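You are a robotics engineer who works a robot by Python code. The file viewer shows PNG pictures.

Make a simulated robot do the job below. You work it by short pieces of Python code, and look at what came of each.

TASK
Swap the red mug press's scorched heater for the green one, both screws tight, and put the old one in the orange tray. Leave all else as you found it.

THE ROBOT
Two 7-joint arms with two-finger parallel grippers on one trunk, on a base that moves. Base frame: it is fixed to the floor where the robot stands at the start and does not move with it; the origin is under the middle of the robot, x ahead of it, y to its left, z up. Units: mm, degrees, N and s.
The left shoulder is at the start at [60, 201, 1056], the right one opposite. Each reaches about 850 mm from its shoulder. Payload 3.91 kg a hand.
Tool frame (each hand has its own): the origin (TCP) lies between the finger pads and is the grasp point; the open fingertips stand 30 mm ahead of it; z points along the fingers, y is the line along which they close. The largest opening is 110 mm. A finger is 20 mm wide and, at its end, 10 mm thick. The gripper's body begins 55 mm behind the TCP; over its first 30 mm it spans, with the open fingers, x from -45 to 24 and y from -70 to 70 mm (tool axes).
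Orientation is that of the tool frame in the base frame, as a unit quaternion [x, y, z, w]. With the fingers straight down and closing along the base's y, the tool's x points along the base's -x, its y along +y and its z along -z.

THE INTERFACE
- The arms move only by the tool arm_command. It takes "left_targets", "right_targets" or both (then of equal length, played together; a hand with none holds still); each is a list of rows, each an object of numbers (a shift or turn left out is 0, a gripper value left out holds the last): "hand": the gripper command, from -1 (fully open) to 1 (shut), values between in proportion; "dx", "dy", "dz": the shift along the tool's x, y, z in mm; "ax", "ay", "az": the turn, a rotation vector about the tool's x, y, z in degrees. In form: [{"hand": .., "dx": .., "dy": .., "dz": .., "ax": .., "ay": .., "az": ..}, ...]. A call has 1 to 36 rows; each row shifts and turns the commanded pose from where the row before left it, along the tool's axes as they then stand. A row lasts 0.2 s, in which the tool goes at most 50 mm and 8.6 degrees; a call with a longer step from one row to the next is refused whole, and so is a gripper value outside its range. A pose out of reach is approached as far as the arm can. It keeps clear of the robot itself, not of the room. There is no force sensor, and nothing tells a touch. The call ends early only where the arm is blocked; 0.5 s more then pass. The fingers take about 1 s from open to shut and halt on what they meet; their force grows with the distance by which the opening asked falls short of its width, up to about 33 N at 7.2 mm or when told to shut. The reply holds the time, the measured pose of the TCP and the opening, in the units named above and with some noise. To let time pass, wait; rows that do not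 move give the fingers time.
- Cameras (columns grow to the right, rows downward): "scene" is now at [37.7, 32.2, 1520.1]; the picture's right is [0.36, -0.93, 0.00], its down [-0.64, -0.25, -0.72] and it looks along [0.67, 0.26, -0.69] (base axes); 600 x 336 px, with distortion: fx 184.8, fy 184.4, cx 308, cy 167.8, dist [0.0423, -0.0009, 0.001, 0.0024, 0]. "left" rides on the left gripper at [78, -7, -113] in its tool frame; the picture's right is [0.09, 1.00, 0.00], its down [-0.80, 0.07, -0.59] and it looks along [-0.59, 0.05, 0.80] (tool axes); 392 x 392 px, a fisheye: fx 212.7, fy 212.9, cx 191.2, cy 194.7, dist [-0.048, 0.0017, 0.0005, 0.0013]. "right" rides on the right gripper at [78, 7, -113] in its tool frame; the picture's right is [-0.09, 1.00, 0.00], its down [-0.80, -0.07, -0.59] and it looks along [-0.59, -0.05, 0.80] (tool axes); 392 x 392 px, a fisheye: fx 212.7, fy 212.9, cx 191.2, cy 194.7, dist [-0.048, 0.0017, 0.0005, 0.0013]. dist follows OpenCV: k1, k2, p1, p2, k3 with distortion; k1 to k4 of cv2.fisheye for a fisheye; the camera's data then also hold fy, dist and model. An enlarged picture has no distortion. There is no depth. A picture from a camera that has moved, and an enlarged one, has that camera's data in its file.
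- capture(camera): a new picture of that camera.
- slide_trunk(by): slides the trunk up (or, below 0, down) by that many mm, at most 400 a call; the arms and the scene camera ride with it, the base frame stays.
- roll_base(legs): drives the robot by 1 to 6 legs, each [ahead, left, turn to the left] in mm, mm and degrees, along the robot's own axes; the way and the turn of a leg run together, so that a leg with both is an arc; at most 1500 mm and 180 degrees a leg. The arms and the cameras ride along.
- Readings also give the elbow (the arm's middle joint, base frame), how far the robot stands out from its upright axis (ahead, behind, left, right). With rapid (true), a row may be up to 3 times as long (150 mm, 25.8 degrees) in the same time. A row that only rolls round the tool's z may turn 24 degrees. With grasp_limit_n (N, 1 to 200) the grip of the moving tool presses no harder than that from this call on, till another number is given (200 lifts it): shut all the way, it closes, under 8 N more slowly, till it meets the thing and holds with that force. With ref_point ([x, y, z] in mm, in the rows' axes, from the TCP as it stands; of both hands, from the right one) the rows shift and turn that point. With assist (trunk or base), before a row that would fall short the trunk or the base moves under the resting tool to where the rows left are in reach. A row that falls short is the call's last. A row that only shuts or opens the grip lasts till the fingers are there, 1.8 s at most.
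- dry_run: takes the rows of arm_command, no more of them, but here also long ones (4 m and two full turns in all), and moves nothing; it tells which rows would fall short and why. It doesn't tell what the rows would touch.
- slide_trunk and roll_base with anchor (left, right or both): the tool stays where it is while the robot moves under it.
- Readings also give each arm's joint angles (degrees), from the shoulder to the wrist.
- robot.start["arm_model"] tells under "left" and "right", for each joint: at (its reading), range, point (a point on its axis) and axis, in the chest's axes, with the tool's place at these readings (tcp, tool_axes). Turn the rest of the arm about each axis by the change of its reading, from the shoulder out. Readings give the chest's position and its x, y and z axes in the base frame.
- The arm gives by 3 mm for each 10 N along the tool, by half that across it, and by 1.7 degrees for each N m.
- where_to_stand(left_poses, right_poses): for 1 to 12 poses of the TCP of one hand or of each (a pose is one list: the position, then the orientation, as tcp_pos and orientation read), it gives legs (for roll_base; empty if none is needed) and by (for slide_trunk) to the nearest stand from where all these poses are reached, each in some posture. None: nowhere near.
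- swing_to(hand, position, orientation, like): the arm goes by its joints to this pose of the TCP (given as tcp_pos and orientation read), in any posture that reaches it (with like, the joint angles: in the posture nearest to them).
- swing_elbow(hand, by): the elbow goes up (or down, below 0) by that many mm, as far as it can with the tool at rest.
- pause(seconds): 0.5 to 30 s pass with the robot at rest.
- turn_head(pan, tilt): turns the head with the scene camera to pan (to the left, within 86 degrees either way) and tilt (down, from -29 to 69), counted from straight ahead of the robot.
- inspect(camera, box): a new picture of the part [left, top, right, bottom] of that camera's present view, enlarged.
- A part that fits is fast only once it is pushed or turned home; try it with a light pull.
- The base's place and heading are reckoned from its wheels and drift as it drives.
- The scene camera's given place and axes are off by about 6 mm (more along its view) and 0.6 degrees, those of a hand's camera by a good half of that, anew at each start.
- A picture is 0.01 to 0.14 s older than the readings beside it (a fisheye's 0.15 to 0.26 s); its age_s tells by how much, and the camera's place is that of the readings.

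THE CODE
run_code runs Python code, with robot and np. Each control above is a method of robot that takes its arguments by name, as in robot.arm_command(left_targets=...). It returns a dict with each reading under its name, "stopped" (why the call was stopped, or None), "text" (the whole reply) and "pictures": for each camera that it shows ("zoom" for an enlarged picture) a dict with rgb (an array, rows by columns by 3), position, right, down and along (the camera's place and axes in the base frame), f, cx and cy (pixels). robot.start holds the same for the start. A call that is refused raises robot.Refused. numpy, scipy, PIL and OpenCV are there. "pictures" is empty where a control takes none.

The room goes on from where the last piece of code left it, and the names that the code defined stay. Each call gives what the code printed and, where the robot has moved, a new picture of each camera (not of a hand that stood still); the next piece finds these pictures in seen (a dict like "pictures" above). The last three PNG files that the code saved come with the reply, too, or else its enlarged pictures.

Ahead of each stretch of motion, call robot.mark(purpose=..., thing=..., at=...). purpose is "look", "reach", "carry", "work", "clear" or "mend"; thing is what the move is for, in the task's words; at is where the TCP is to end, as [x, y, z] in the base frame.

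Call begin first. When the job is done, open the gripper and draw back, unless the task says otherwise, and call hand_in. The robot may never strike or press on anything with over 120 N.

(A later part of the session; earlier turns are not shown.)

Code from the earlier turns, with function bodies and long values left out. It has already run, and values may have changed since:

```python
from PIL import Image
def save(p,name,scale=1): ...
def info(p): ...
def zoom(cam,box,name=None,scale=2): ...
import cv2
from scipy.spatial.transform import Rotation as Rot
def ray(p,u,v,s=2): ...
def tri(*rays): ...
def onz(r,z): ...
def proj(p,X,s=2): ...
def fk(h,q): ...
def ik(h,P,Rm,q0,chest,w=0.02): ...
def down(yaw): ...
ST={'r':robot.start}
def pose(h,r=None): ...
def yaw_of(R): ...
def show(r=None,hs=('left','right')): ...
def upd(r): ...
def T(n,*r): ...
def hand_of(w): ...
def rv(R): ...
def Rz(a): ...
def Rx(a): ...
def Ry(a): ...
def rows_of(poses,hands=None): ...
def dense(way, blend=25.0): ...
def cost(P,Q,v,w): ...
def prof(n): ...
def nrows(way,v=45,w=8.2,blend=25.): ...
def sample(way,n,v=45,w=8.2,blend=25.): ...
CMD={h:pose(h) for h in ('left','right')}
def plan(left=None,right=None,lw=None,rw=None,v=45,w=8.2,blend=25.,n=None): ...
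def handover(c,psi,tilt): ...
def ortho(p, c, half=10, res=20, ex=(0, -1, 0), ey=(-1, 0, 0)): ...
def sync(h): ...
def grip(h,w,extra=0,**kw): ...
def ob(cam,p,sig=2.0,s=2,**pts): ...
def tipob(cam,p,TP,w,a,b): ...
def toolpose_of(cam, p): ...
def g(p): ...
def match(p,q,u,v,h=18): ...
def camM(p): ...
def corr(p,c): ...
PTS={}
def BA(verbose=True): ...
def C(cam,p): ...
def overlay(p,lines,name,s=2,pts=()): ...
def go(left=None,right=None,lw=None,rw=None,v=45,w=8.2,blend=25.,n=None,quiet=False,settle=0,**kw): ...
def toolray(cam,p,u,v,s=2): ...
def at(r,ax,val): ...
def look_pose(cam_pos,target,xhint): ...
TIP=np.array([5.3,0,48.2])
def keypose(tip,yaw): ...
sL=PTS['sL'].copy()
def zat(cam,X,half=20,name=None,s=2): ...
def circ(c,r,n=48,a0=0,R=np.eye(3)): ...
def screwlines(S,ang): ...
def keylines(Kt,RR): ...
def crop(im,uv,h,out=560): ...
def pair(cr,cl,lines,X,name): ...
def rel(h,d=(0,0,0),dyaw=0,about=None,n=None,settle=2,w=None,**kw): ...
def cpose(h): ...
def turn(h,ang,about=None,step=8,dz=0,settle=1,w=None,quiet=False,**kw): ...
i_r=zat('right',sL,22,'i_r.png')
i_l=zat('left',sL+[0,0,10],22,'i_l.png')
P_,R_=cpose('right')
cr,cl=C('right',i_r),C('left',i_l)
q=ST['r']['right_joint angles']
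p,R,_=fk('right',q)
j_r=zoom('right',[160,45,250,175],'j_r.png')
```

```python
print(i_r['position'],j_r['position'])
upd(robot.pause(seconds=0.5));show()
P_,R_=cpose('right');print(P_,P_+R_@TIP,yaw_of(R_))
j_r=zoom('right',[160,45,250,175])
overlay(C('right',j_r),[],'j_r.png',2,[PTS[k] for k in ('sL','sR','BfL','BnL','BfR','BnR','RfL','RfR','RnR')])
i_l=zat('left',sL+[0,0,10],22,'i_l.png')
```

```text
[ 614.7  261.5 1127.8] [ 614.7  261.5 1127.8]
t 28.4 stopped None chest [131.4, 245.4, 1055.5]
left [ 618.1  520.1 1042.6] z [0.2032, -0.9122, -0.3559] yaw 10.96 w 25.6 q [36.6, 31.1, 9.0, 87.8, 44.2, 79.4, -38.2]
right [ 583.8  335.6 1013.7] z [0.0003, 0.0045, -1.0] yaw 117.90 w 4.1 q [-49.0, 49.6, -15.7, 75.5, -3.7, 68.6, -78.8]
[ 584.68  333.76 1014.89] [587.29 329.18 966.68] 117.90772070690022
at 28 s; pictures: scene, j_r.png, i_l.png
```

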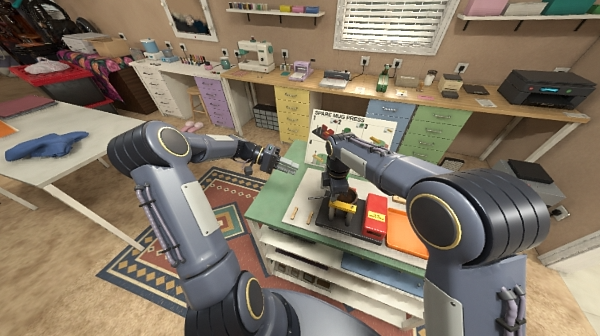

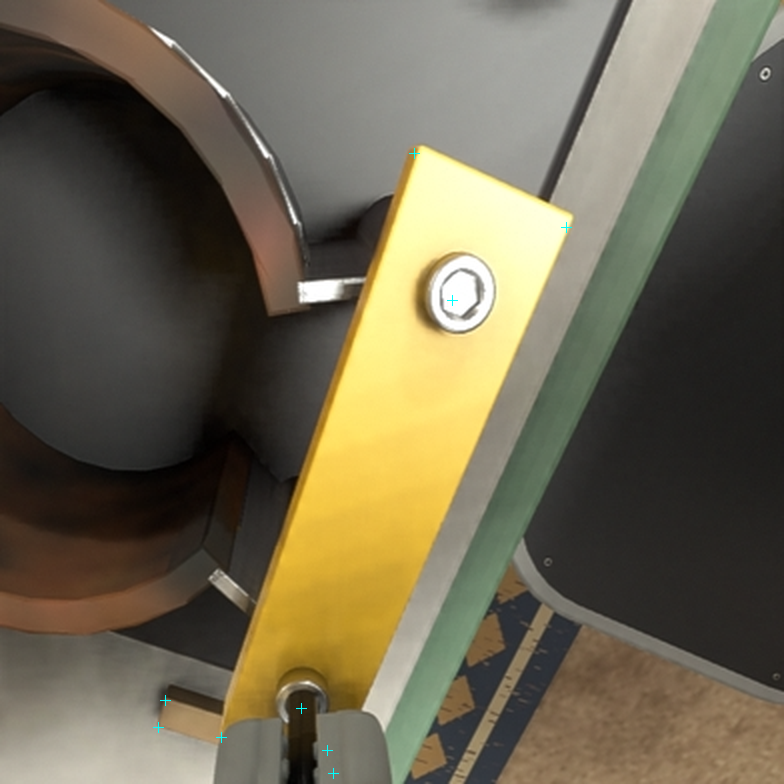

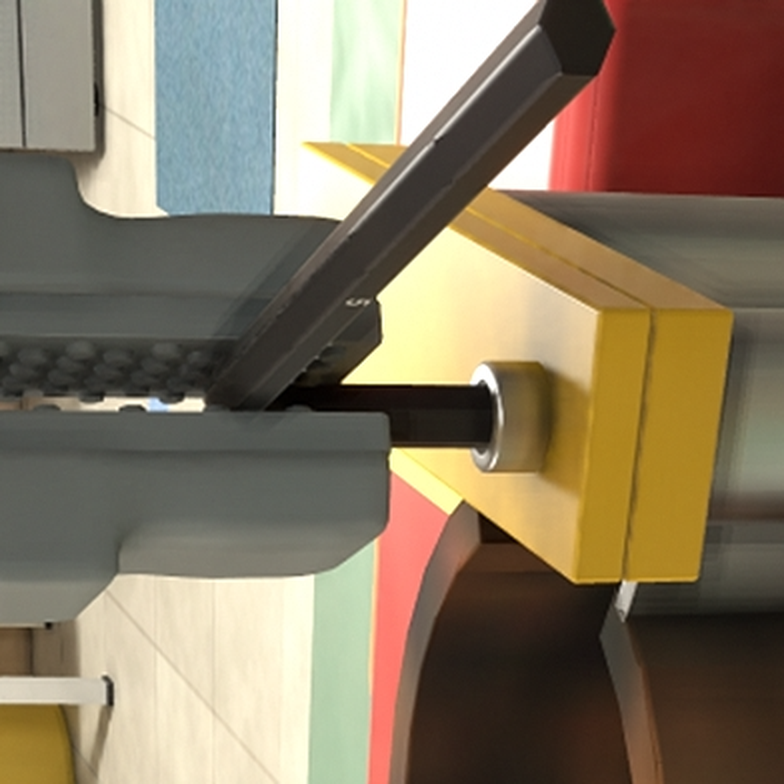

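```python
TIP=np.array([2.6,-0.1,48.2])
print(CMD['right'][0]+CMD['right'][1]@TIP)
p,R=CMD['right']
print(robot.dry_run(right_targets=[{'az':-20}]*4,ref_point=TIP.tolist())['text'])
def turn(h,ang,about=None,step=8,d=(0,0,0),settle=3,w=None,quiet=False,**kw):
    n=int(np.ceil(abs(ang)/step));p,R=CMD[h];about=np.zeros(3) if about is None else np.array(about,float)
    c=p+R@about;ps=[(p,R)]
    for i in range(1,n+1):
        Rn=Rz(ang*i/n)@R;ps.append((c+np.array(d)*[min(1,i/min(n,2))]*1-Rn@about,Rn))
    rows=rows_of(ps,None if w is None else [hand_of(w)]+[None]*(n-1))+[{'dx':0.}]*settle
    for i in range(0,len(rows),36):
        r=upd(robot.arm_command(**{h+'_targets':rows[i:i+36]},**kw))
        if r['stopped']:break
    CMD[h]=ps[-1]
    P_,R_=cpose(h)
    if not quiet: print(h,'cmd yaw %.1f lag %.2f'%(yaw_of(CMD[h][1]),rv(CMD[h][1]@R_.T)[2]),'tilt',rv(R_@CMD[h][1].T)[:2],'perr cam',P_-CMD[h][0],'read',pose(h)[0]-CMD[h][0],'w',r[h+'_grip_width'],'j7',r[h+'_joint angles'][6],r['stopped'])
    return r
turn('right',84,TIP,d=(2.2,0,0.3))
i_r=zat('right',sL,22,'i_r.png');i_l2=zat('left',sL+[0,0,10],22,'i_l.png')
```

```text
[583.66 334.37 964.51]
every row is in reach
right cmd yaw -158.0 lag -0.10 tilt [-0.5   0.45] perr cam [-0.26 -2.24  0.78] read [-1.69 -2.    1.29] w 4.1 j7 -153.8 None
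at 31 s; pictures: scene, right, i_r.png, i_l.png
```

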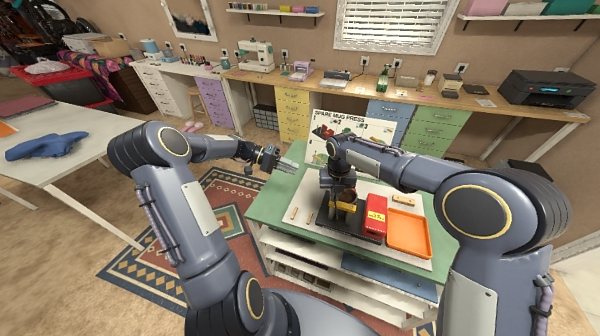

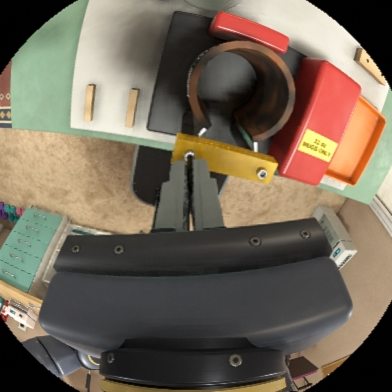

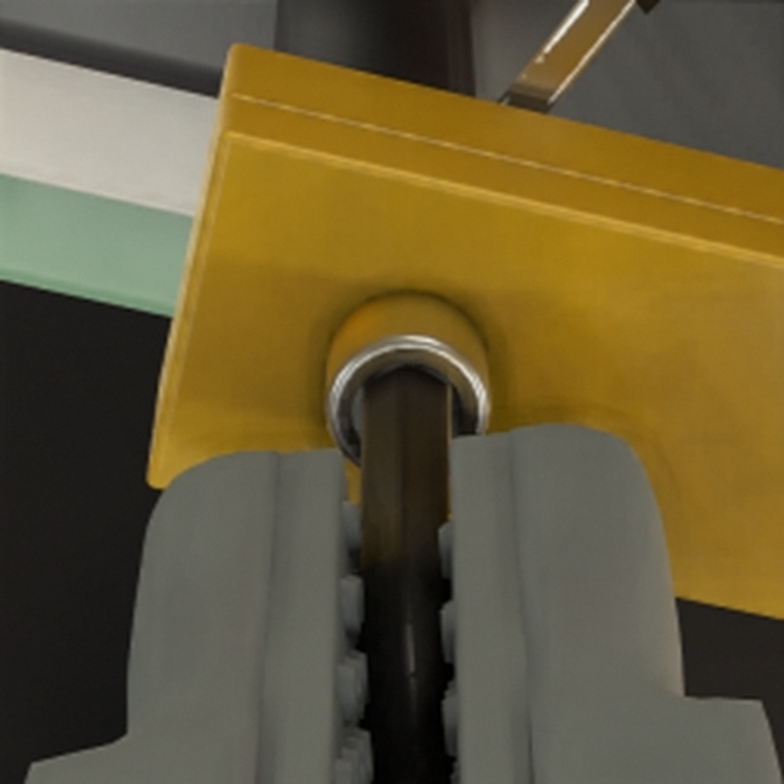

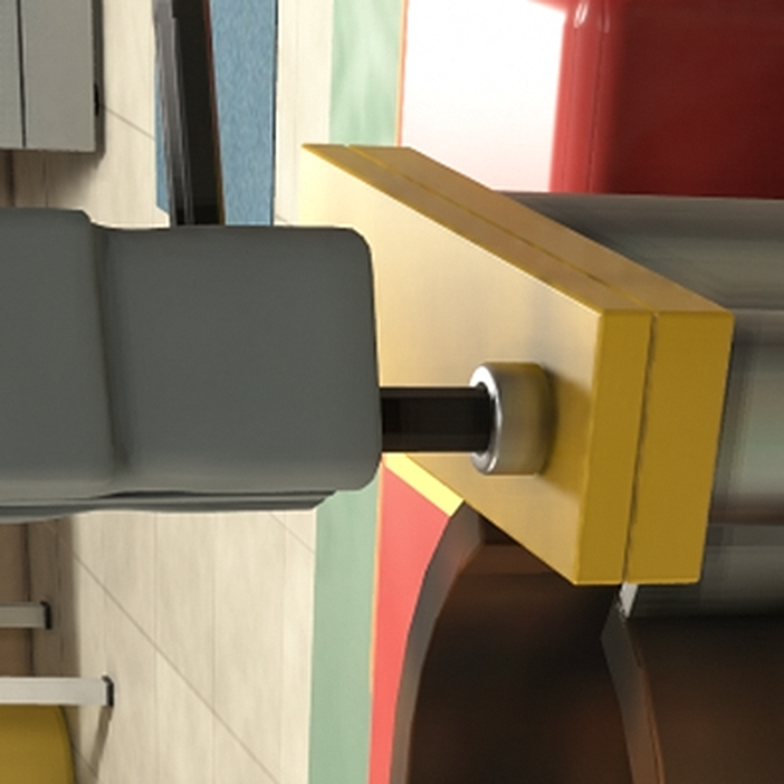

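```python
def run(h,rows,about=None,**kw):
    # rows in tool axes, about a reference point; keeps CMD up to date
    p,R=CMD[h];ab=np.zeros(3) if about is None else np.array(about,float);c=p+R@ab
    if about is not None: kw['ref_point']=ab.tolist()
    for i in range(0,len(rows),36):
        r=upd(robot.arm_command(**{h+'_targets':rows[i:i+36]},**kw))
        if r['stopped']: print('STOPPED',r['stopped']);break
    for x in rows:
        c=c+R@[x.get('dx',0),x.get('dy',0),x.get('dz',0)]
        R=R@Rot.from_rotvec(np.radians([x.get('ax',0),x.get('ay',0),x.get('az',0)])).as_matrix()
    CMD[h]=(c-R@ab,R);return r
def rollrows(ccw,mx=23.5):
    n=1
    while prof(n).sum()*mx<abs(ccw):n+=1
    w=prof(n);return [{'az':float(-ccw*x/w.sum())} for x in w]
def shiftrow(h,d,R=None):
    R=CMD[h][1] if R is None else R
    v=R.T@np.array(d,float);return {'dx':float(v[0]),'dy':float(v[1]),'dz':float(v[2])}
Z=[{'dx':0.}]
def stat(h='right'):
    P_,R_=cpose(h);r=ST['r']
    print(h,'t',r['time'],'yaw %.1f lag %.2f'%(yaw_of(CMD[h][1]),rv(CMD[h][1]@R_.T)[2]),'tilt',rv(R_@CMD[h][1].T)[:2],'cmdtip',CMD[h][0]+CMD[h][1]@TIP,'cam',P_-CMD[h][0],'read',pose(h)[0]-CMD[h][0],'w',r[h+'_grip_width'],'q',r[h+'_joint angles'])
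robot.mark(purpose='work',thing='left screw',at=CMD['right'][0].tolist())
run('right',[{'dz':-4.},{'dz':-4.}]+Z+rollrows(-362)+Z*3,TIP);stat()
i_r=zat('right',sL,22,'i_r.png');i_l=zat('left',sL+[0,0,10],22,'i_l.png')
```

```text
right t 36.1 yaw -160.0 lag -0.02 tilt [-0.12  0.  ] cmdtip [585.86 334.37 972.81] cam [ 0.16 -1.23 -0.47] read [-0.25 -1.18  0.09] w 4.1 q [-74.6, 72.4, -75.9, 75.1, 49.0, 83.8, 165.9]
at 36 s; pictures: scene, right, i_r.png, i_l.png
```

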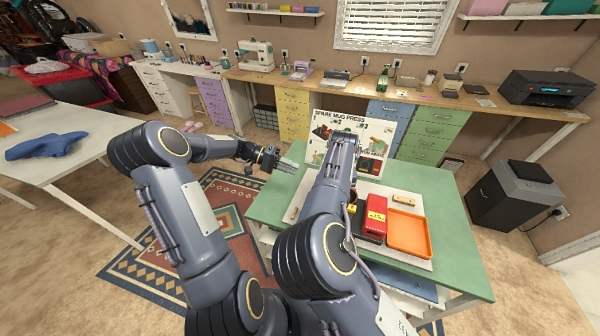

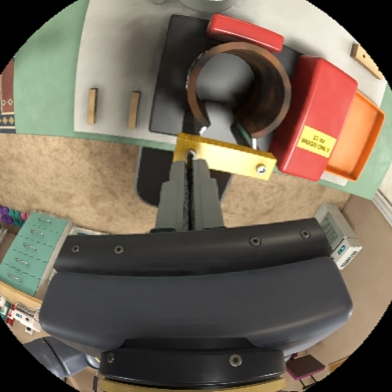

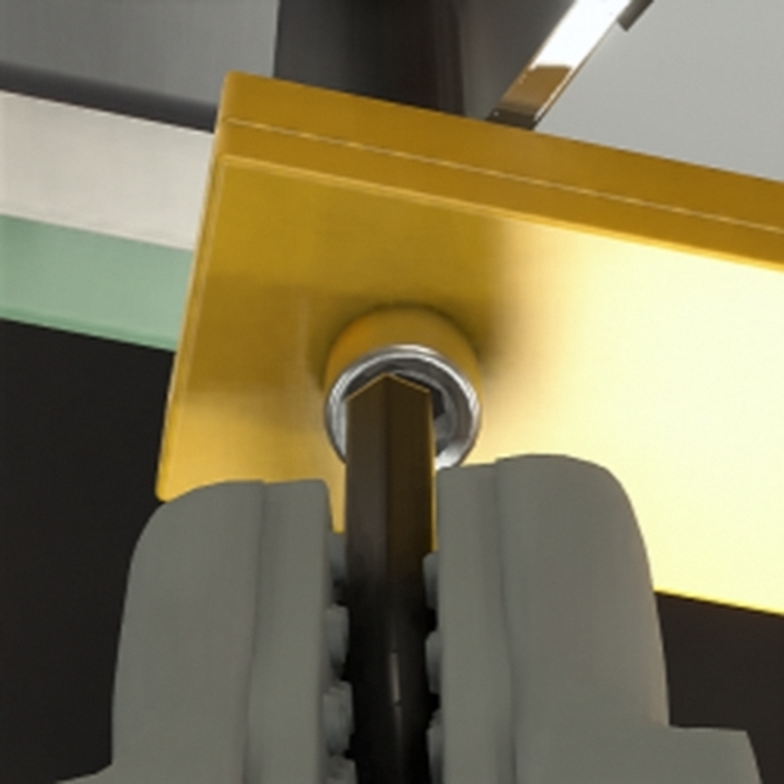

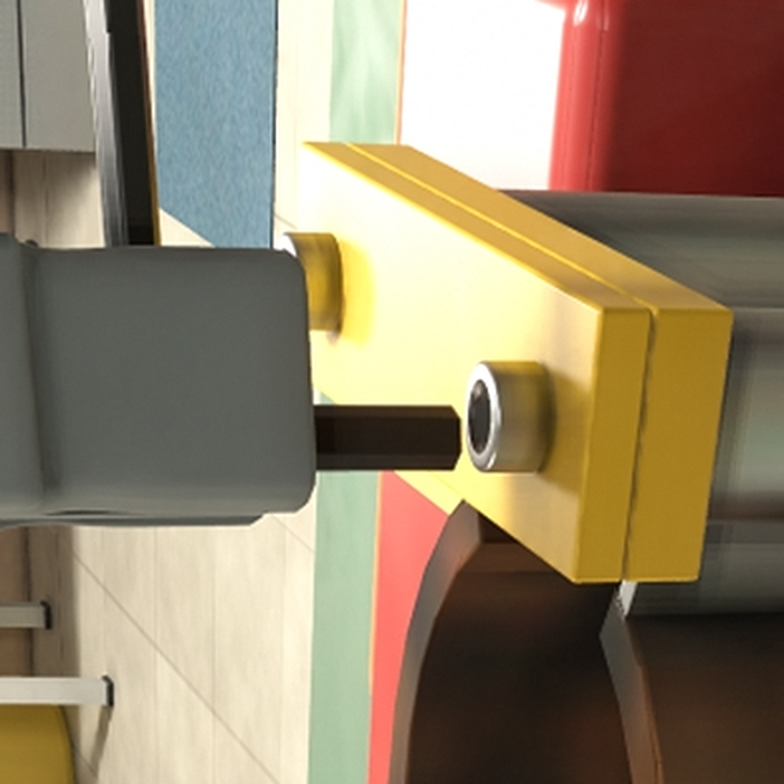

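```python
cr,cl=C('right',i_r),C('left',i_l)
P_,R_=toolpose_of('right',i_r)
ktip_ray=(np.array(cr['position']),(P_+R_@TIP-cr['position'])/np.linalg.norm(P_+R_@TIP-cr['position']))
print(proj(cr,P_+R_@TIP),proj(cr,P_+R_@(TIP+[2.89,0,0])))
S=T('screw',ray(cr,404,413),ray(cl,482,416))
Kt=T('tip',ktip_ray,ray(cl,452,437));print(S-Kt,R_.T@(Kt-P_))
def pair(cr,cl,lines,X,name,h=230,out=420):
    a=overlay(cr,lines,None,4);b=overlay(cl,lines,None,4)
    Image.fromarray(np.hstack([np.array(crop(a,proj(cr,X,4),h,out)),np.array(crop(b,proj(cl,X,4),h,out))])).save(name)
def screwlines(S,ang): return [circ(S-[0,0,.2],4.7),circ(S-[0,0,.6],2.95,6,ang)]
def keylines(Kt,RR):
    h=circ(Kt,2.887,6,0,RR);return [h]
pair(cr,cl,screwlines(S,20)+keylines(Kt,R_),S,'p.png')
```

```text
[388.12 414.6 ] [383.54 370.35]
screw [585.03 331.81 968.81] [0.29, 0.29]
tip [586.49 333.22 972.58] [0.35, 0.35]
[-1.46 -1.41 -3.77] [ 3.11 -0.12 47.96]
at 36 s; pictures: p.png
```

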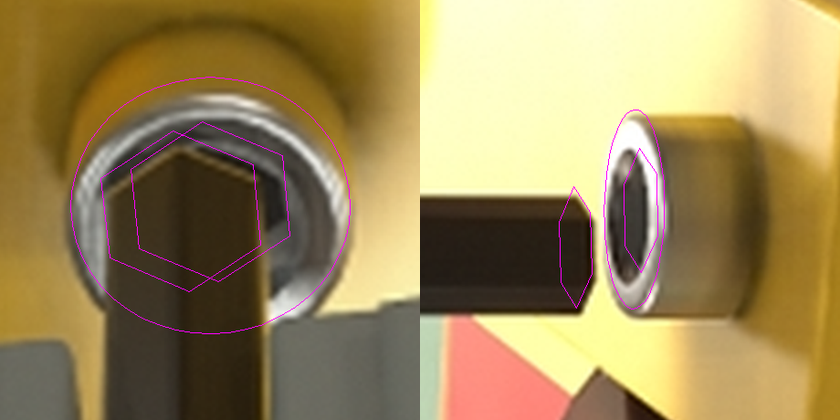

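```python
def peek(X,name='p.png',h=170,out=400):
    a=zat('right',X,22);b=zat('left',X+[0,0,6],22)
    ims=[]
    for cam,p in (('right',a),('left',b)):
        im=Image.fromarray(np.asarray(p['rgb']).astype(np.uint8)).resize((784,784),Image.LANCZOS)
        u,v=proj(C(cam,p),X,2);u=int(u)-200;v=int(v)-200
        ims.append(np.array(im.crop((u,v,u+400,v+400))));p['off']=(u,v)
    Image.fromarray(np.hstack(ims)).save(name);return a,b
run('right',[shiftrow('right',[-1.46,-1.41,-2.0]),{'dz':1.0},{'dz':2.2},{'dz':2.2}]+Z*2,TIP);stat()
pk=peek(sL)
```

```text
right t 37.4 yaw -160.0 lag -0.12 tilt [-0.11  0.08] cmdtip [584.4  332.96 965.41] cam [ 1.49 -1.65  0.94] read [1.21 0.13 1.09] w 4.1 q [-74.8, 72.7, -75.6, 76.2, 49.3, 82.7, 165.3]
at 37 s; pictures: scene, right, p.png
```

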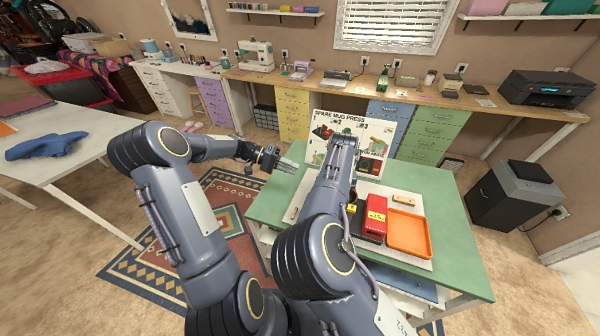

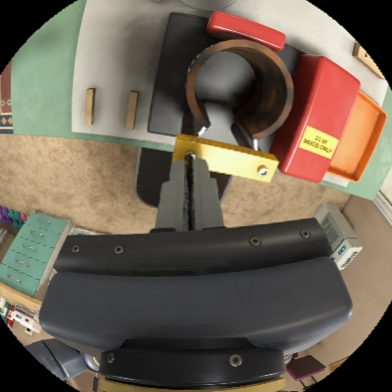

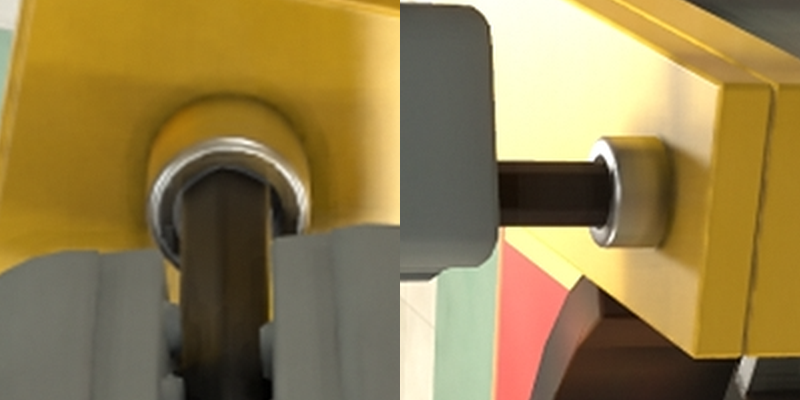

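```python
TIP=np.array([2.7,-0.1,48.2])
run('right',[{'dz':0.5,'az':-3.}]+rollrows(355,21)+Z*3,TIP);stat()
pk=peek(sL)
```

```text
right t 42.1 yaw -162.0 lag 0.02 tilt [ 0.04 -0.19] cmdtip [584.5  332.99 964.91] cam [ 0.26 -1.21  2.62] read [-0.46 -1.16  2.19] w 4.1 q [-37.7, 47.9, 3.4, 76.4, -18.6, 70.2, -149.1]
at 42 s; pictures: scene, p.png
```

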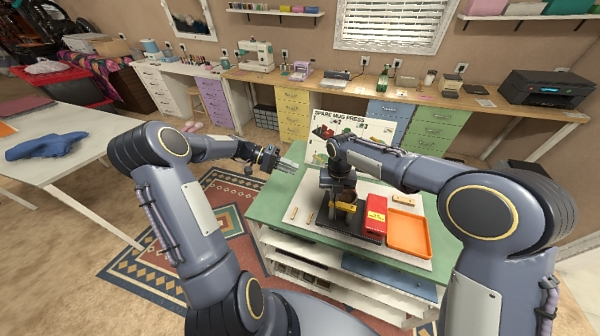

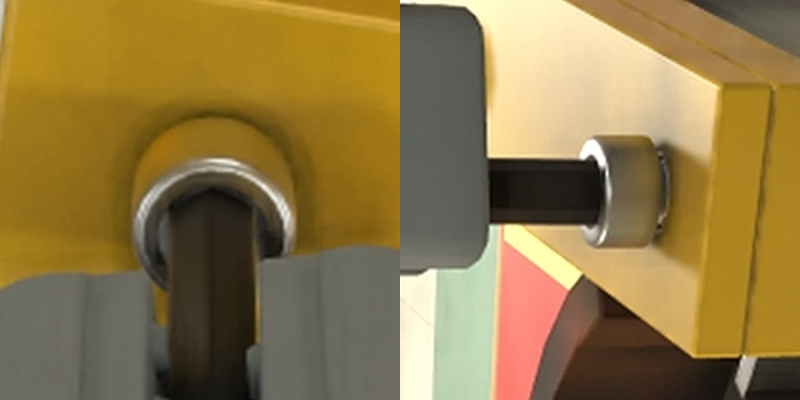

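```python
TURNS={'L':498.,'R':0.}
run('right',[{'dz':-4.5},{'dz':-3.5}]+Z+rollrows(-302)+Z*3,TIP);stat()
pk=peek(sL)
```

```text
right t 46.4 yaw -104.0 lag -0.01 tilt [0.42 0.01] cmdtip [584.5  332.99 972.91] cam [ 0.99  1.4  -1.06] read [ 0.26 -0.45 -0.31] w 4.1 q [-72.0, 65.5, -65.4, 75.6, 39.1, 78.0, 114.8]
at 46 s; pictures: scene, right, p.png
```

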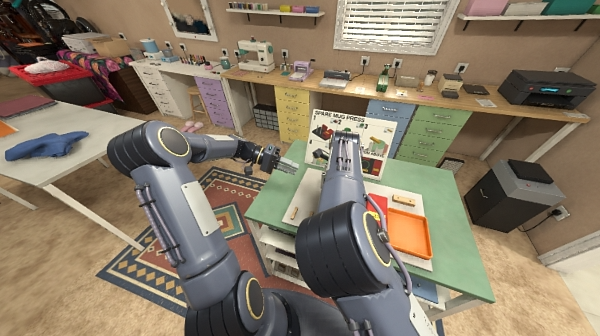

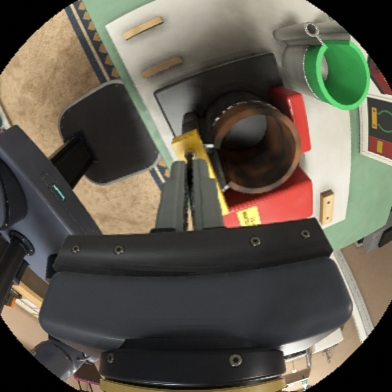

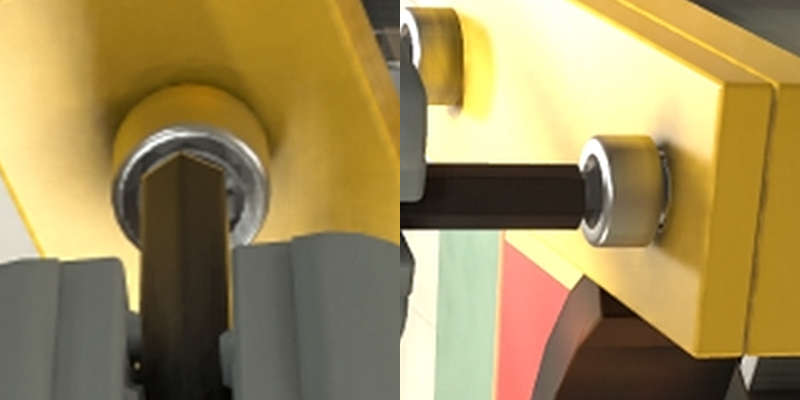

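```python
def offs(pk,rs,rc,ls,lt):
    a,b=pk;ca,cb=C('right',a),C('left',b);oa=np.array(a['off']);ob_=np.array(b['off'])-[400,0]
    S,e1=tri(ray(ca,*(oa+rs)),ray(cb,*(ob_+ls)))
    P_,R_=toolpose_of('right',a);dd=proj(ca,P_+R_@TIP)-proj(ca,P_+R_@(TIP+[2.8,0,0]))
    K,e2=tri(ray(ca,*(oa+rc+dd)),ray(cb,*(ob_+lt)))
    print('screw',S,e1,'tip in tool',R_.T@(K-P_),e2,'offset',S-K);return S-K
o=offs(pk,(191,194),(181,151),(596,191),(578,196))
run('right',[shiftrow('right',[o[0],o[1],-0.8]),{'dz':2.3},{'dz':-o[2]+3.0+0.6-0.8-2.3}]+Z,TIP);stat()
pk=peek(sL,'p1.png')
```

```text
screw [585.17 333.43 970.02] [0.39, 0.39] tip in tool [ 2.58 -0.29 47.59] [0.36, 0.36] offset [-0.1  -1.24 -2.47]
right t 47.3 yaw -104.0 lag -0.08 tilt [ 0.44 -0.04] cmdtip [584.4  331.75 966.85] cam [ 2.28  0.64 -0.03] read [ 0.86 -0.41  0.15] w 4.1 q [-71.8, 65.7, -65.0, 76.4, 39.3, 77.1, 114.3]
at 47 s; pictures: scene, right, p1.png
```

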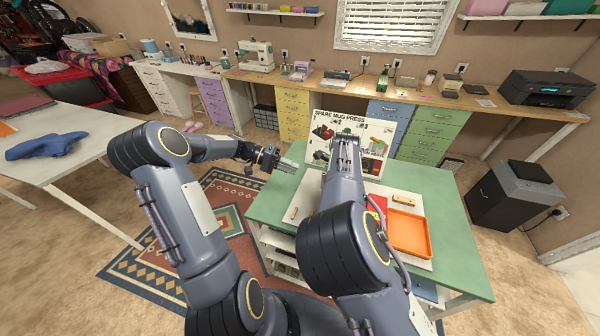

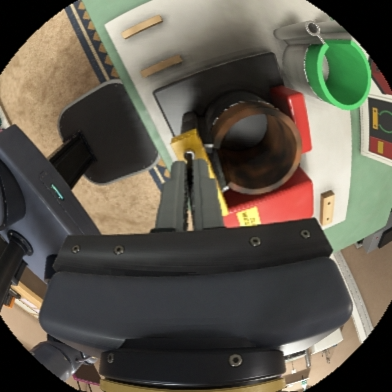

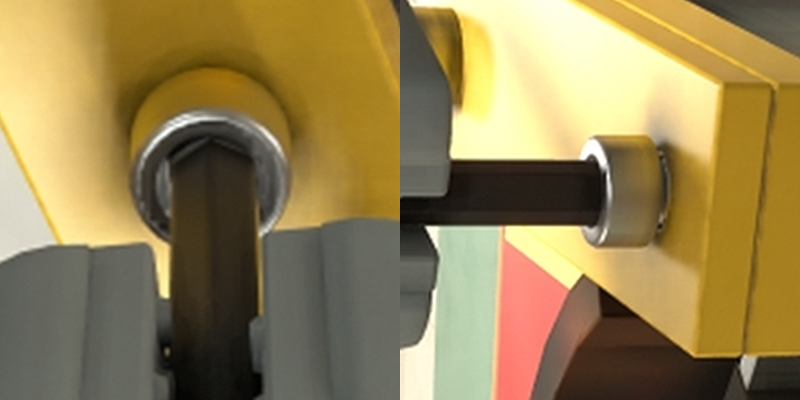

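```python
def zerr(): 
    P_,R_=cpose('right');return 0.5*(P_[2]+pose('right')[0][2])-CMD['right'][0][2]
def stroke(k,ang=302,settle=3):
    run('right',rollrows(ang,22)+Z*settle,TIP);TURNS[k]+=np.sign(ang)*(abs(ang)-2);stat();print('turns',TURNS[k]/360)
def reseat(back=-302,rise=0.83,lift=7.5,d=(0,0,0),settle=1):
    Rn=Rz(back)@CMD['right'][1]
    dn=lift-rise
    run('right',[{'dz':-lift*0.6},{'dz':-lift*0.4}]+rollrows(back)+[shiftrow('right',np.array(d)+[0,0,-dn*0.2],Rn),{'dz':dn*0.3},{'dz':dn*0.5}]+Z*settle,TIP)
    e=zerr();print('seat z err %.2f'%e);return e
stroke('L');pk=peek(sL)
```

```text
right t 51.2 yaw -162.0 lag -0.05 tilt [ 0.47 -0.09] cmdtip [584.4  331.75 966.85] cam [ 0.3  -0.51 -0.01] read [-0.76  0.08  1.55] w 4.1 q [-37.3, 47.7, 3.8, 76.6, -18.6, 70.1, -149.3]
turns 2.216666666666667
at 51 s; pictures: scene, right, p.png
```

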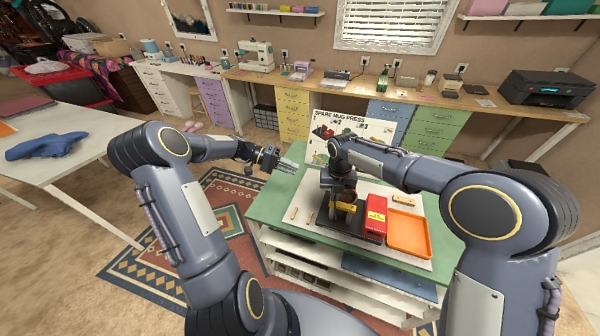

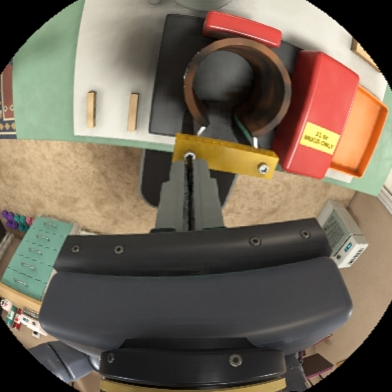

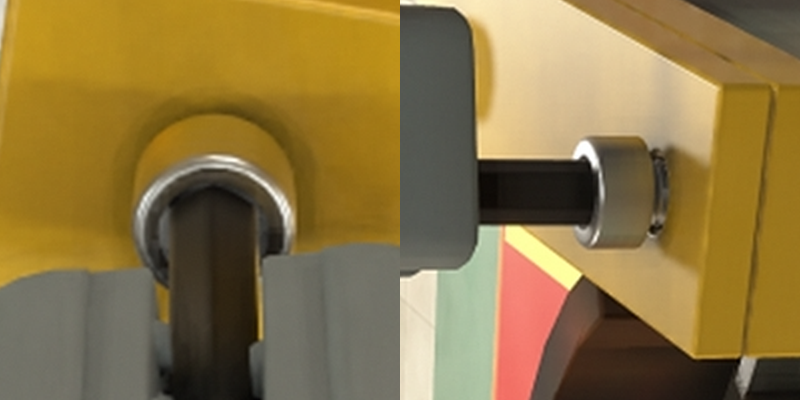

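```python
def tmatch(a,b,box):
    A=g(a)[box[1]:box[3],box[0]:box[2]];m=cv2.matchTemplate(g(b),A,cv2.TM_CCOEFF_NORMED);y,x=np.unravel_index(m.argmax(),m.shape)
    def sub(l,c,r): return 0.5*(l-r)/(l-2*c+r)
    return np.array([x+sub(m[y,x-1],m[y,x],m[y,x+1])-box[0],y+sub(m[y-1,x],m[y,x],m[y+1,x])-box[1]]),m.max()
def cbox(p,b): 
    u,v=p['off'];return [(b[0]-400+u)//2,(b[1]+v)//2,(b[2]-400+u)//2,(b[3]+v)//2]
REF=pk[1];HB=cbox(REF,(574,128,636,256));BB=cbox(REF,(690,60,790,130));H0=2.2
def rise(p):
    d,q=tmatch(REF,p,HB);d0,q0=tmatch(REF,p,BB);x=H0-(d[0]-d0[0])/5.05
    print('head up %.2f mm'%x,'side %.2f'%((d[1]-d0[1])/5.4),'q %.2f %.2f'%(q,q0),'bar',d0);return x
e=reseat()
if e<1.6:
    stroke('L')
pk=peek(sL);rise(pk[1])
```

```text
seat z err -0.41
right t 59.5 yaw -162.0 lag 0.07 tilt [ 0.53 -0.06] cmdtip [584.4  331.75 967.68] cam [ 0.9  -0.62  1.08] read [-1.46  0.08  0.62] w 4.1 q [-37.1, 47.5, 4.0, 76.5, -18.6, 70.4, -149.3]
turns 3.05
head up 2.92 mm side 0.03 q 0.98 1.00 bar [0.26 0.1 ]
at 60 s; pictures: scene, p.png
```

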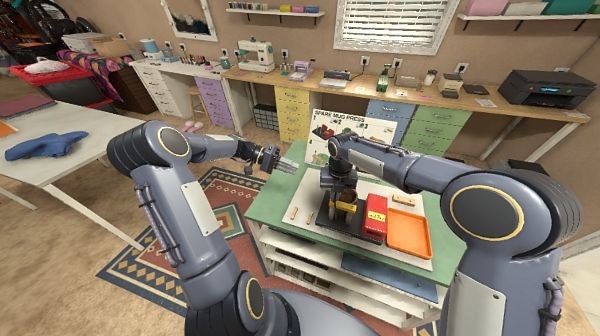

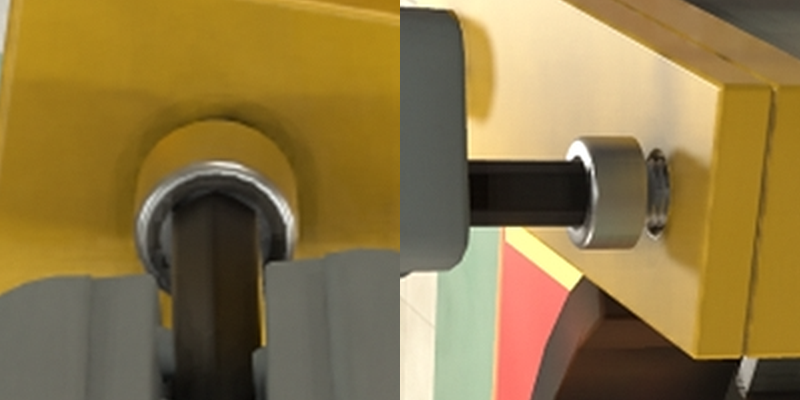

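```python
last=2.92
for i in range(3):
    e=reseat(rise=0.7)
    if e>1.6: break
    stroke('L');pk=peek(sL);x=rise(pk[1])
    if x-last<0.6 or x-last>1.1: break
    last=x
```

```text
seat z err 0.87
right t 67.7 yaw -162.0 lag -0.02 tilt [0.15 0.06] cmdtip [584.4  331.75 968.38] cam [ 0.58 -0.    0.27] read [ 0.34 -0.02  2.62] w 4.1 q [-36.9, 47.8, 4.7, 76.0, -19.2, 71.0, -148.9]
turns 3.8833333333333333
head up 3.68 mm side 0.02 q 0.99 1.00 bar [ 0.14 -0.11]
seat z err -0.10
right t 76.2 yaw -162.0 lag 0.10 tilt [ 0.12 -0.04] cmdtip [584.4  331.75 969.08] cam [ 1.15 -0.19  1.04] read [ 0.04 -0.62  1.22] w 4.1 q [-36.6, 47.7, 5.0, 76.1, -19.4, 71.0, -148.7]
turns 4.716666666666667
head up 3.98 mm side 0.17 q 0.98 0.99 bar [-0.03 -0.43]
at 76 s; pictures: scene, p.png
```

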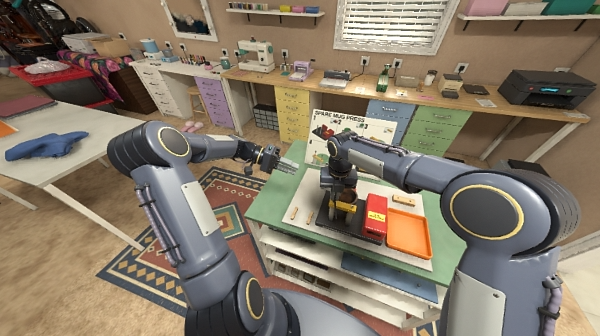

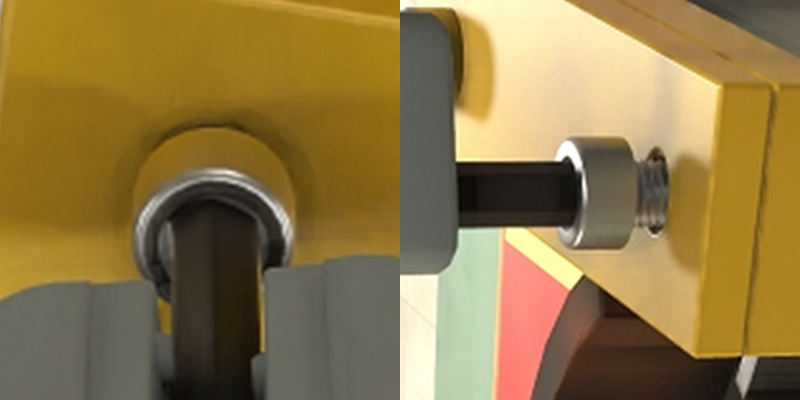

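```python
sR=onz(ray(C('right',j_r),460,294),968.6);print(sR,onz(ray(C('right',j_r),303,700),968.8))
Image.fromarray(ortho(C('right',j_r),sR,7,30)).save('hexR.png')
def swing(h,d,ccw,about=TIP,first=(),last=(),mx=23.):
    rr=rollrows(ccw,mx);n=len(rr);R=CMD[h][1];rows=[]
    s=np.r_[0,np.cumsum(prof(n))];s/=s[-1]
    for i,x in enumerate(rr):
        row=shiftrow(h,np.array(d)*(s[i+1]-s[i]),R);row.update(x);rows.append(row);R=R@Rz(x['az'])
    return run(h,list(first)+rows+list(last),about,rapid=True)
c=CMD['right'][0]+CMD['right'][1]@TIP
tgt=np.array([588.6,263.9,972.0])
robot.mark(purpose='carry',thing='hex key',at=(tgt+[0,0,48]).tolist())
swing('right',[tgt[0]-c[0],tgt[1]-c[1],0],-314.5,first=[{'dz':-5.},{'dz':-4.}]+Z,last=[{'dz':3.},{'dz':c[2]+9-3-tgt[2]}]+Z*3);stat()
sR=np.array([589.3,264.3,968.6])
pk=peek(sR);rise(zat('left',sL+[0,0,6],22))
```

```text
[589.7 263.8 968.6] [586.1  331.16 968.8 ]
right t 81.1 yaw -116.5 lag 0.06 tilt [-0.01 -0.16] cmdtip [588.6 263.9 972. ] cam [ 0.8   0.11 -1.5 ] read [ 0.52  0.66 -0.7 ] w 4.1 q [-71.2, 61.7, -69.7, 84.6, 38.0, 74.8, 118.0]
head up 9.02 mm side -6.54 q 0.70 0.93 bar [-57.3  -31.73]
at 81 s; pictures: scene, right, hexR.png, p.png
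```

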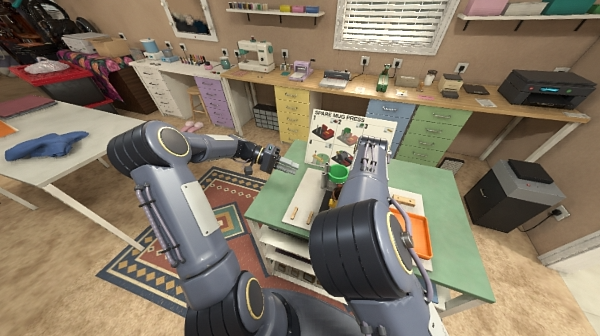

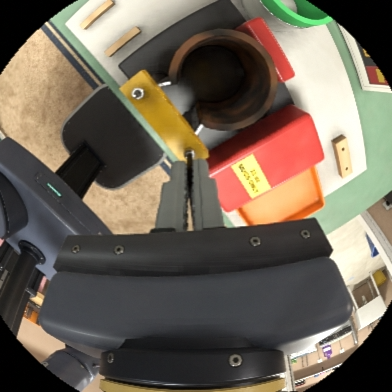

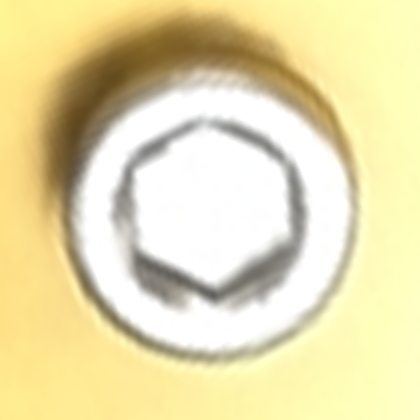

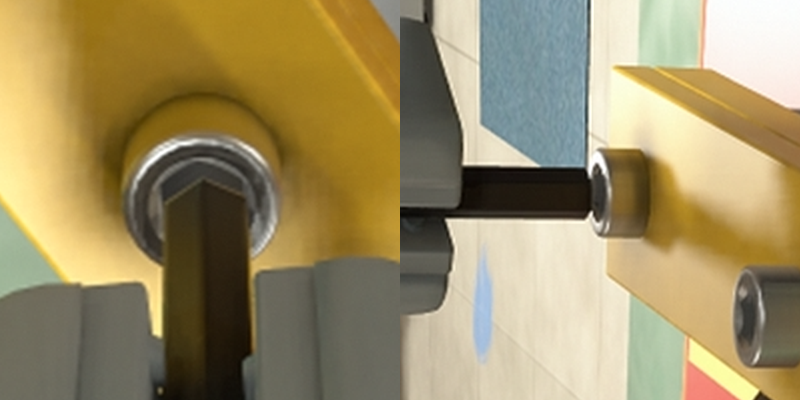

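```python
o=offs(pk,(202,200),(205,180),(601,193),(584,192.5))
robot.mark(purpose='work',thing='right screw',at=(CMD['right'][0]+[0,0,-6]).tolist())
run('right',[shiftrow('right',[o[0],o[1],-0.8]),{'dz':2.3},{'dz':-o[2]+3.0+0.6-0.8-2.3}]+Z*3,TIP);stat()
pk=peek(sR)
```

```text
screw [588.93 263.99 968.27] [0.38, 0.38] tip in tool [ 1.92 -0.26 48.23] [0.38, 0.38] offset [-0.12  0.62 -2.2 ]
right t 82.4 yaw -116.5 lag 0.14 tilt [-0.12 -0.13] cmdtip [588.48 264.52 966.2 ] cam [ 1.26 -0.86 -0.46] read [ 0.04 -0.76 -0.8 ] w 4.1 q [-71.0, 62.1, -69.3, 84.8, 38.2, 74.3, 117.9]
at 82 s; pictures: scene, right, p.png
```

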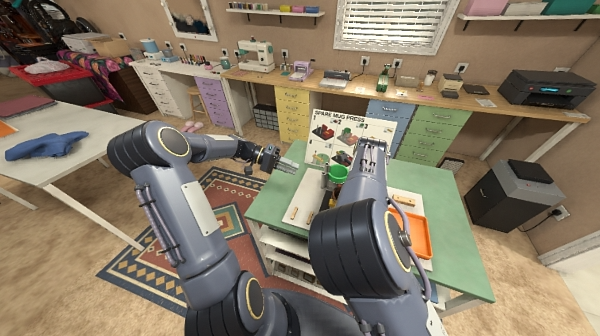

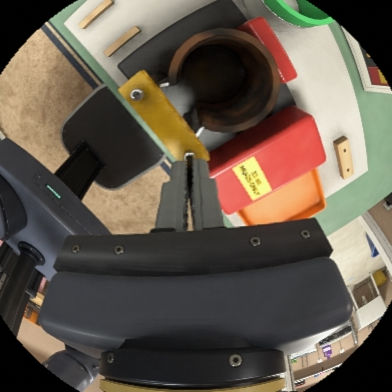

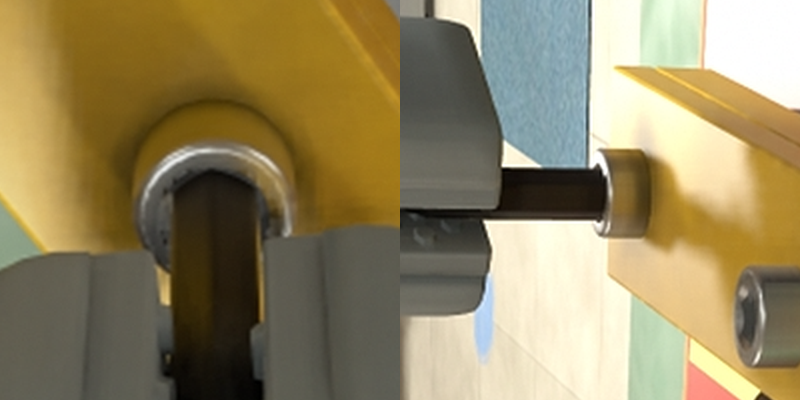

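```python
REF=pk[1];HB=cbox(REF,(590,140,632,246));BB=cbox(REF,(612,50,720,100));H0=0
def rise(p):
    d,q=tmatch(REF,p,HB);d0,q0=tmatch(REF,p,BB);x=H0-(d[0]-d0[0])/3.95
    print('head up %.2f mm'%x,'side %.2f'%((d[1]-d0[1])/4.3),'q %.2f %.2f'%(q,q0),'bar',d0);return x
run('right',[{'az':-3.,'dz':0.6},{'az':-4.},{'az':-5.}],TIP);stat()
run('right',rollrows(304,22)+Z*3,TIP);TURNS['R']+=314;stat()
pk=peek(sR);last=rise(pk[1])
```

```text
right t 83.4 yaw -104.5 lag 0.47 tilt [ 0.23 -0.22] cmdtip [588.48 264.52 965.6 ] cam [-1.26 -0.78 -0.09] read [ 0.3  -0.68  0.9 ] w 4.1 q [-70.0, 60.1, -66.6, 85.0, 35.8, 72.7, 107.7]
right t 87.2 yaw -160.5 lag 0.23 tilt [0.5  0.03] cmdtip [588.48 264.52 965.6 ] cam [-0.66 -0.58  0.98] read [-0.46 -1.23  2.9 ] w 4.1 q [-30.1, 40.6, 4.7, 85.1, -20.5, 67.5, -155.2]
head up 0.55 mm side -0.12 q 0.95 0.96 bar [-0.45  0.18]
at 87 s; pictures: scene, right, p.png
```

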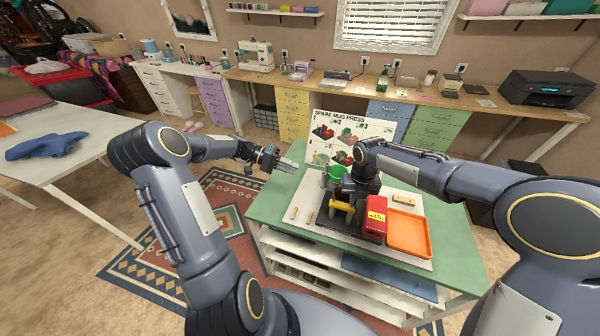

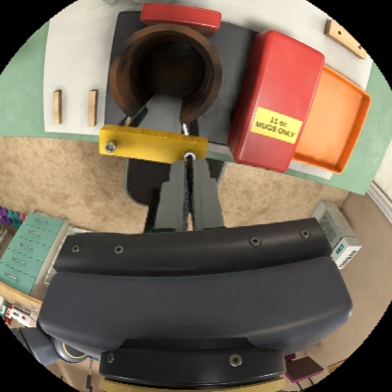

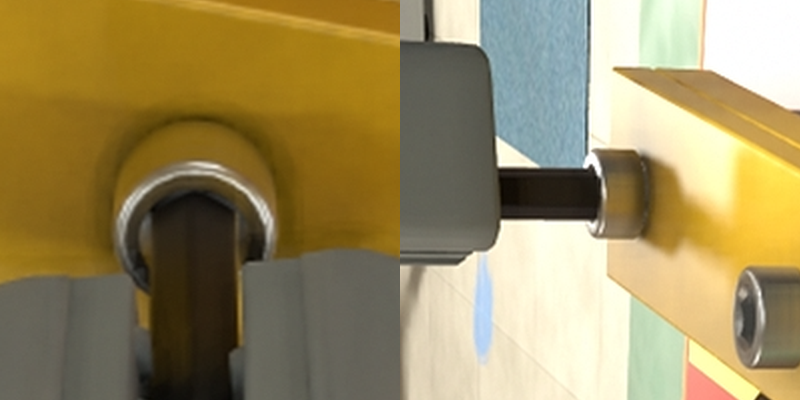

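```python
for i in range(3):
    e=reseat(rise=0.9 if i==0 else 0.8)
    if e>1.9: break
    stroke('R');pk=peek(sR);x=rise(pk[1])
    if x-last<0.5 or x-last>1.2: break
    last=x
```

```text
seat z err 0.86
right t 95.5 yaw -160.5 lag 0.26 tilt [-0.03 -0.27] cmdtip [588.48 264.52 966.5 ] cam [ 0.63 -0.78  2.05] read [-0.96 -1.23  2.  ] w 4.1 q [-29.5, 40.7, 6.3, 85.0, -22.0, 68.0, -153.9]
turns 1.7055555555555555
head up 1.11 mm side -0.10 q 0.96 0.95 bar [-1.37  0.35]
seat z err 0.20
right t 103.7 yaw -160.5 lag -0.22 tilt [ 0.09 -0.25] cmdtip [588.48 264.52 967.3 ] cam [-0.45 -0.37  1.94] read [-0.06 -0.03  1.4 ] w 4.1 q [-28.8, 40.6, 7.1, 85.0, -22.4, 68.3, -154.1]
turns 2.5388888888888888
head up 2.22 mm side -0.16 q 0.95 0.95 bar [-0.08  0.7 ]
seat z err 1.33
right t 111.9 yaw -160.5 lag 0.07 tilt [0.14 0.21] cmdtip [588.48 264.52 968.1 ] cam [1.04 0.61 1.63] read [-1.16 -1.33  2.1 ] w 4.1 q [-28.8, 40.8, 7.1, 84.4, -21.9, 68.9, -154.3]
turns 3.3722222222222222
head up 2.93 mm side -0.17 q 0.93 0.96 bar [-0.15  0.83]
at 112 s; pictures: scene, p.png
```

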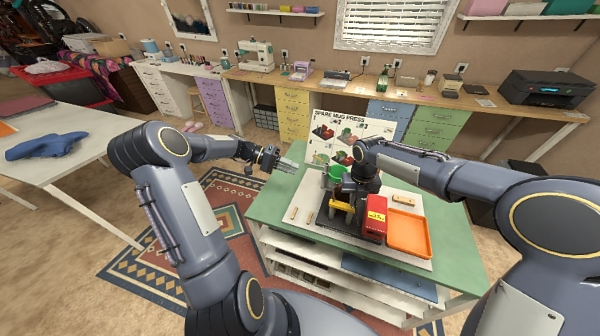

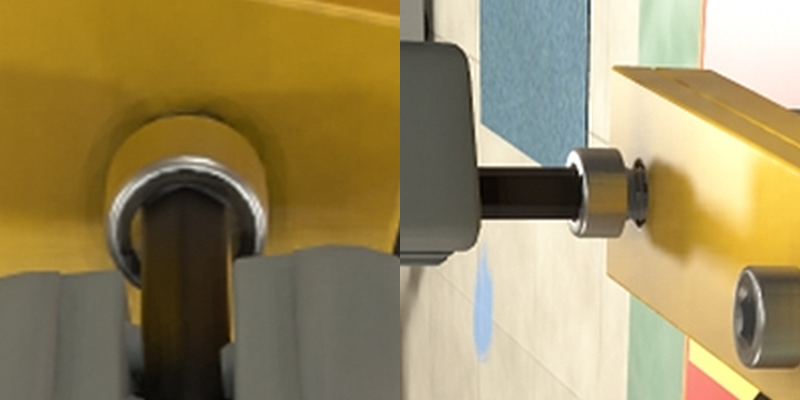

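```python
e=reseat(back=-362,rise=0.8)
if e<1.9:
    stroke('R',374);pk=peek(sR);x=rise(pk[1])
    k_l=zoom('left',[175,45,225,95],'k_l.png')
```

```text
seat z err 0.98
right t 121.3 yaw -148.5 lag -0.08 tilt [ 0.24 -0.24] cmdtip [588.48 264.52 968.9 ] cam [ 0.33 -0.04  1.06] read [-0.43 -0.93  1.7 ] w 4.1 q [-26.9, 40.6, 10.1, 84.9, -24.2, 68.9, -164.8]
turns 4.405555555555556
head up 3.48 mm side 0.26 q 0.91 0.95 bar [-2.23  1.06]
at 121 s; pictures: scene, right, p.png, k_l.png
```

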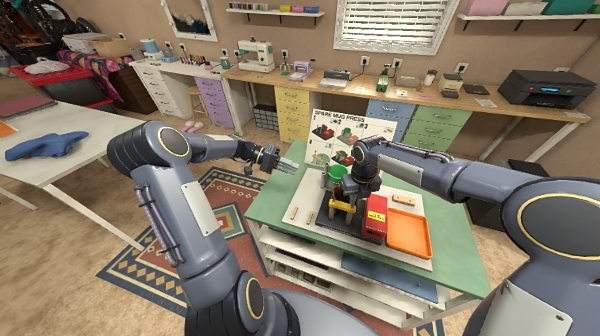

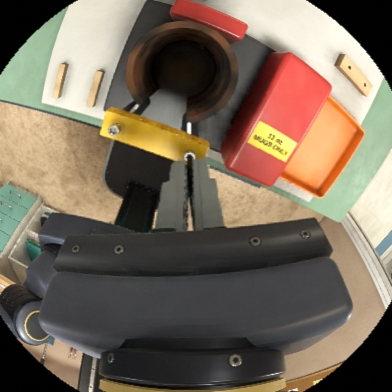

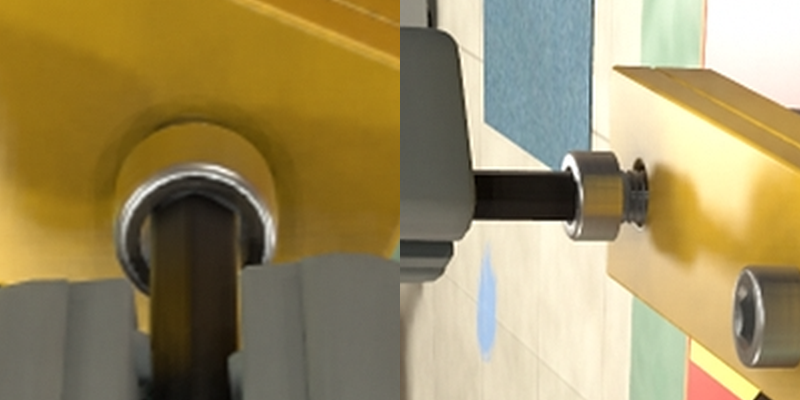

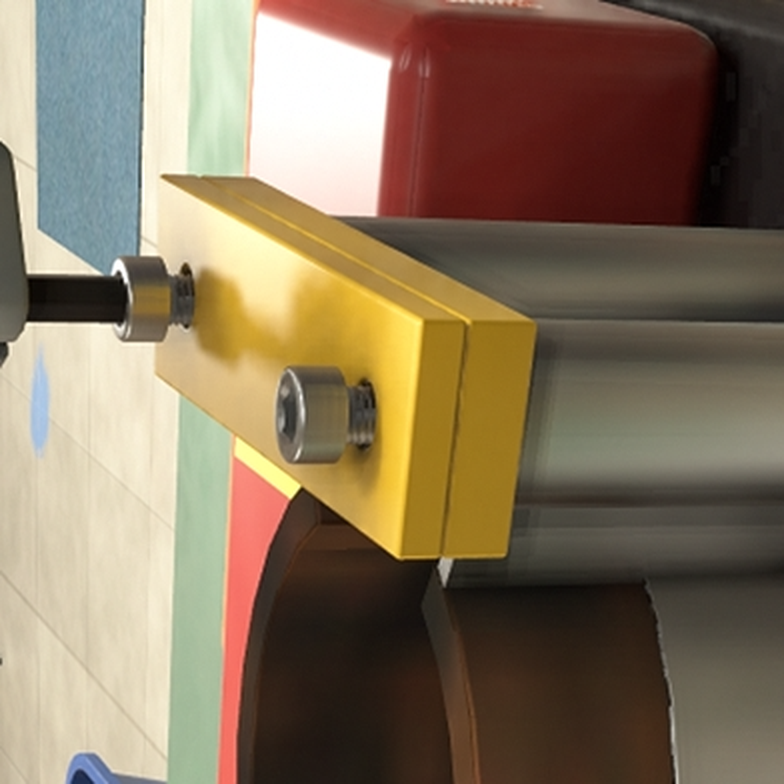

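```python
cl=C('left',k_l)
for n,uv,xy in (('L',(290,415),sL),('R',(122,299),sR)):
    o,d=ray(cl,*uv);t=(xy[1]-o[1])/d[1];print(n,o+t*d)
m_l=zoom('left',[190,135,290,235],'m_l.png')
m_r=zoom('right',[115,0,260,130],'m_r.png')
m_s=zoom('scene',[315,155,365,190],'m_s.png')
```

```text
L [585.15 332.69 972.62]
R [589.01 264.3  972.45]
at 121 s; pictures: m_l.png, m_r.png, m_s.png
```

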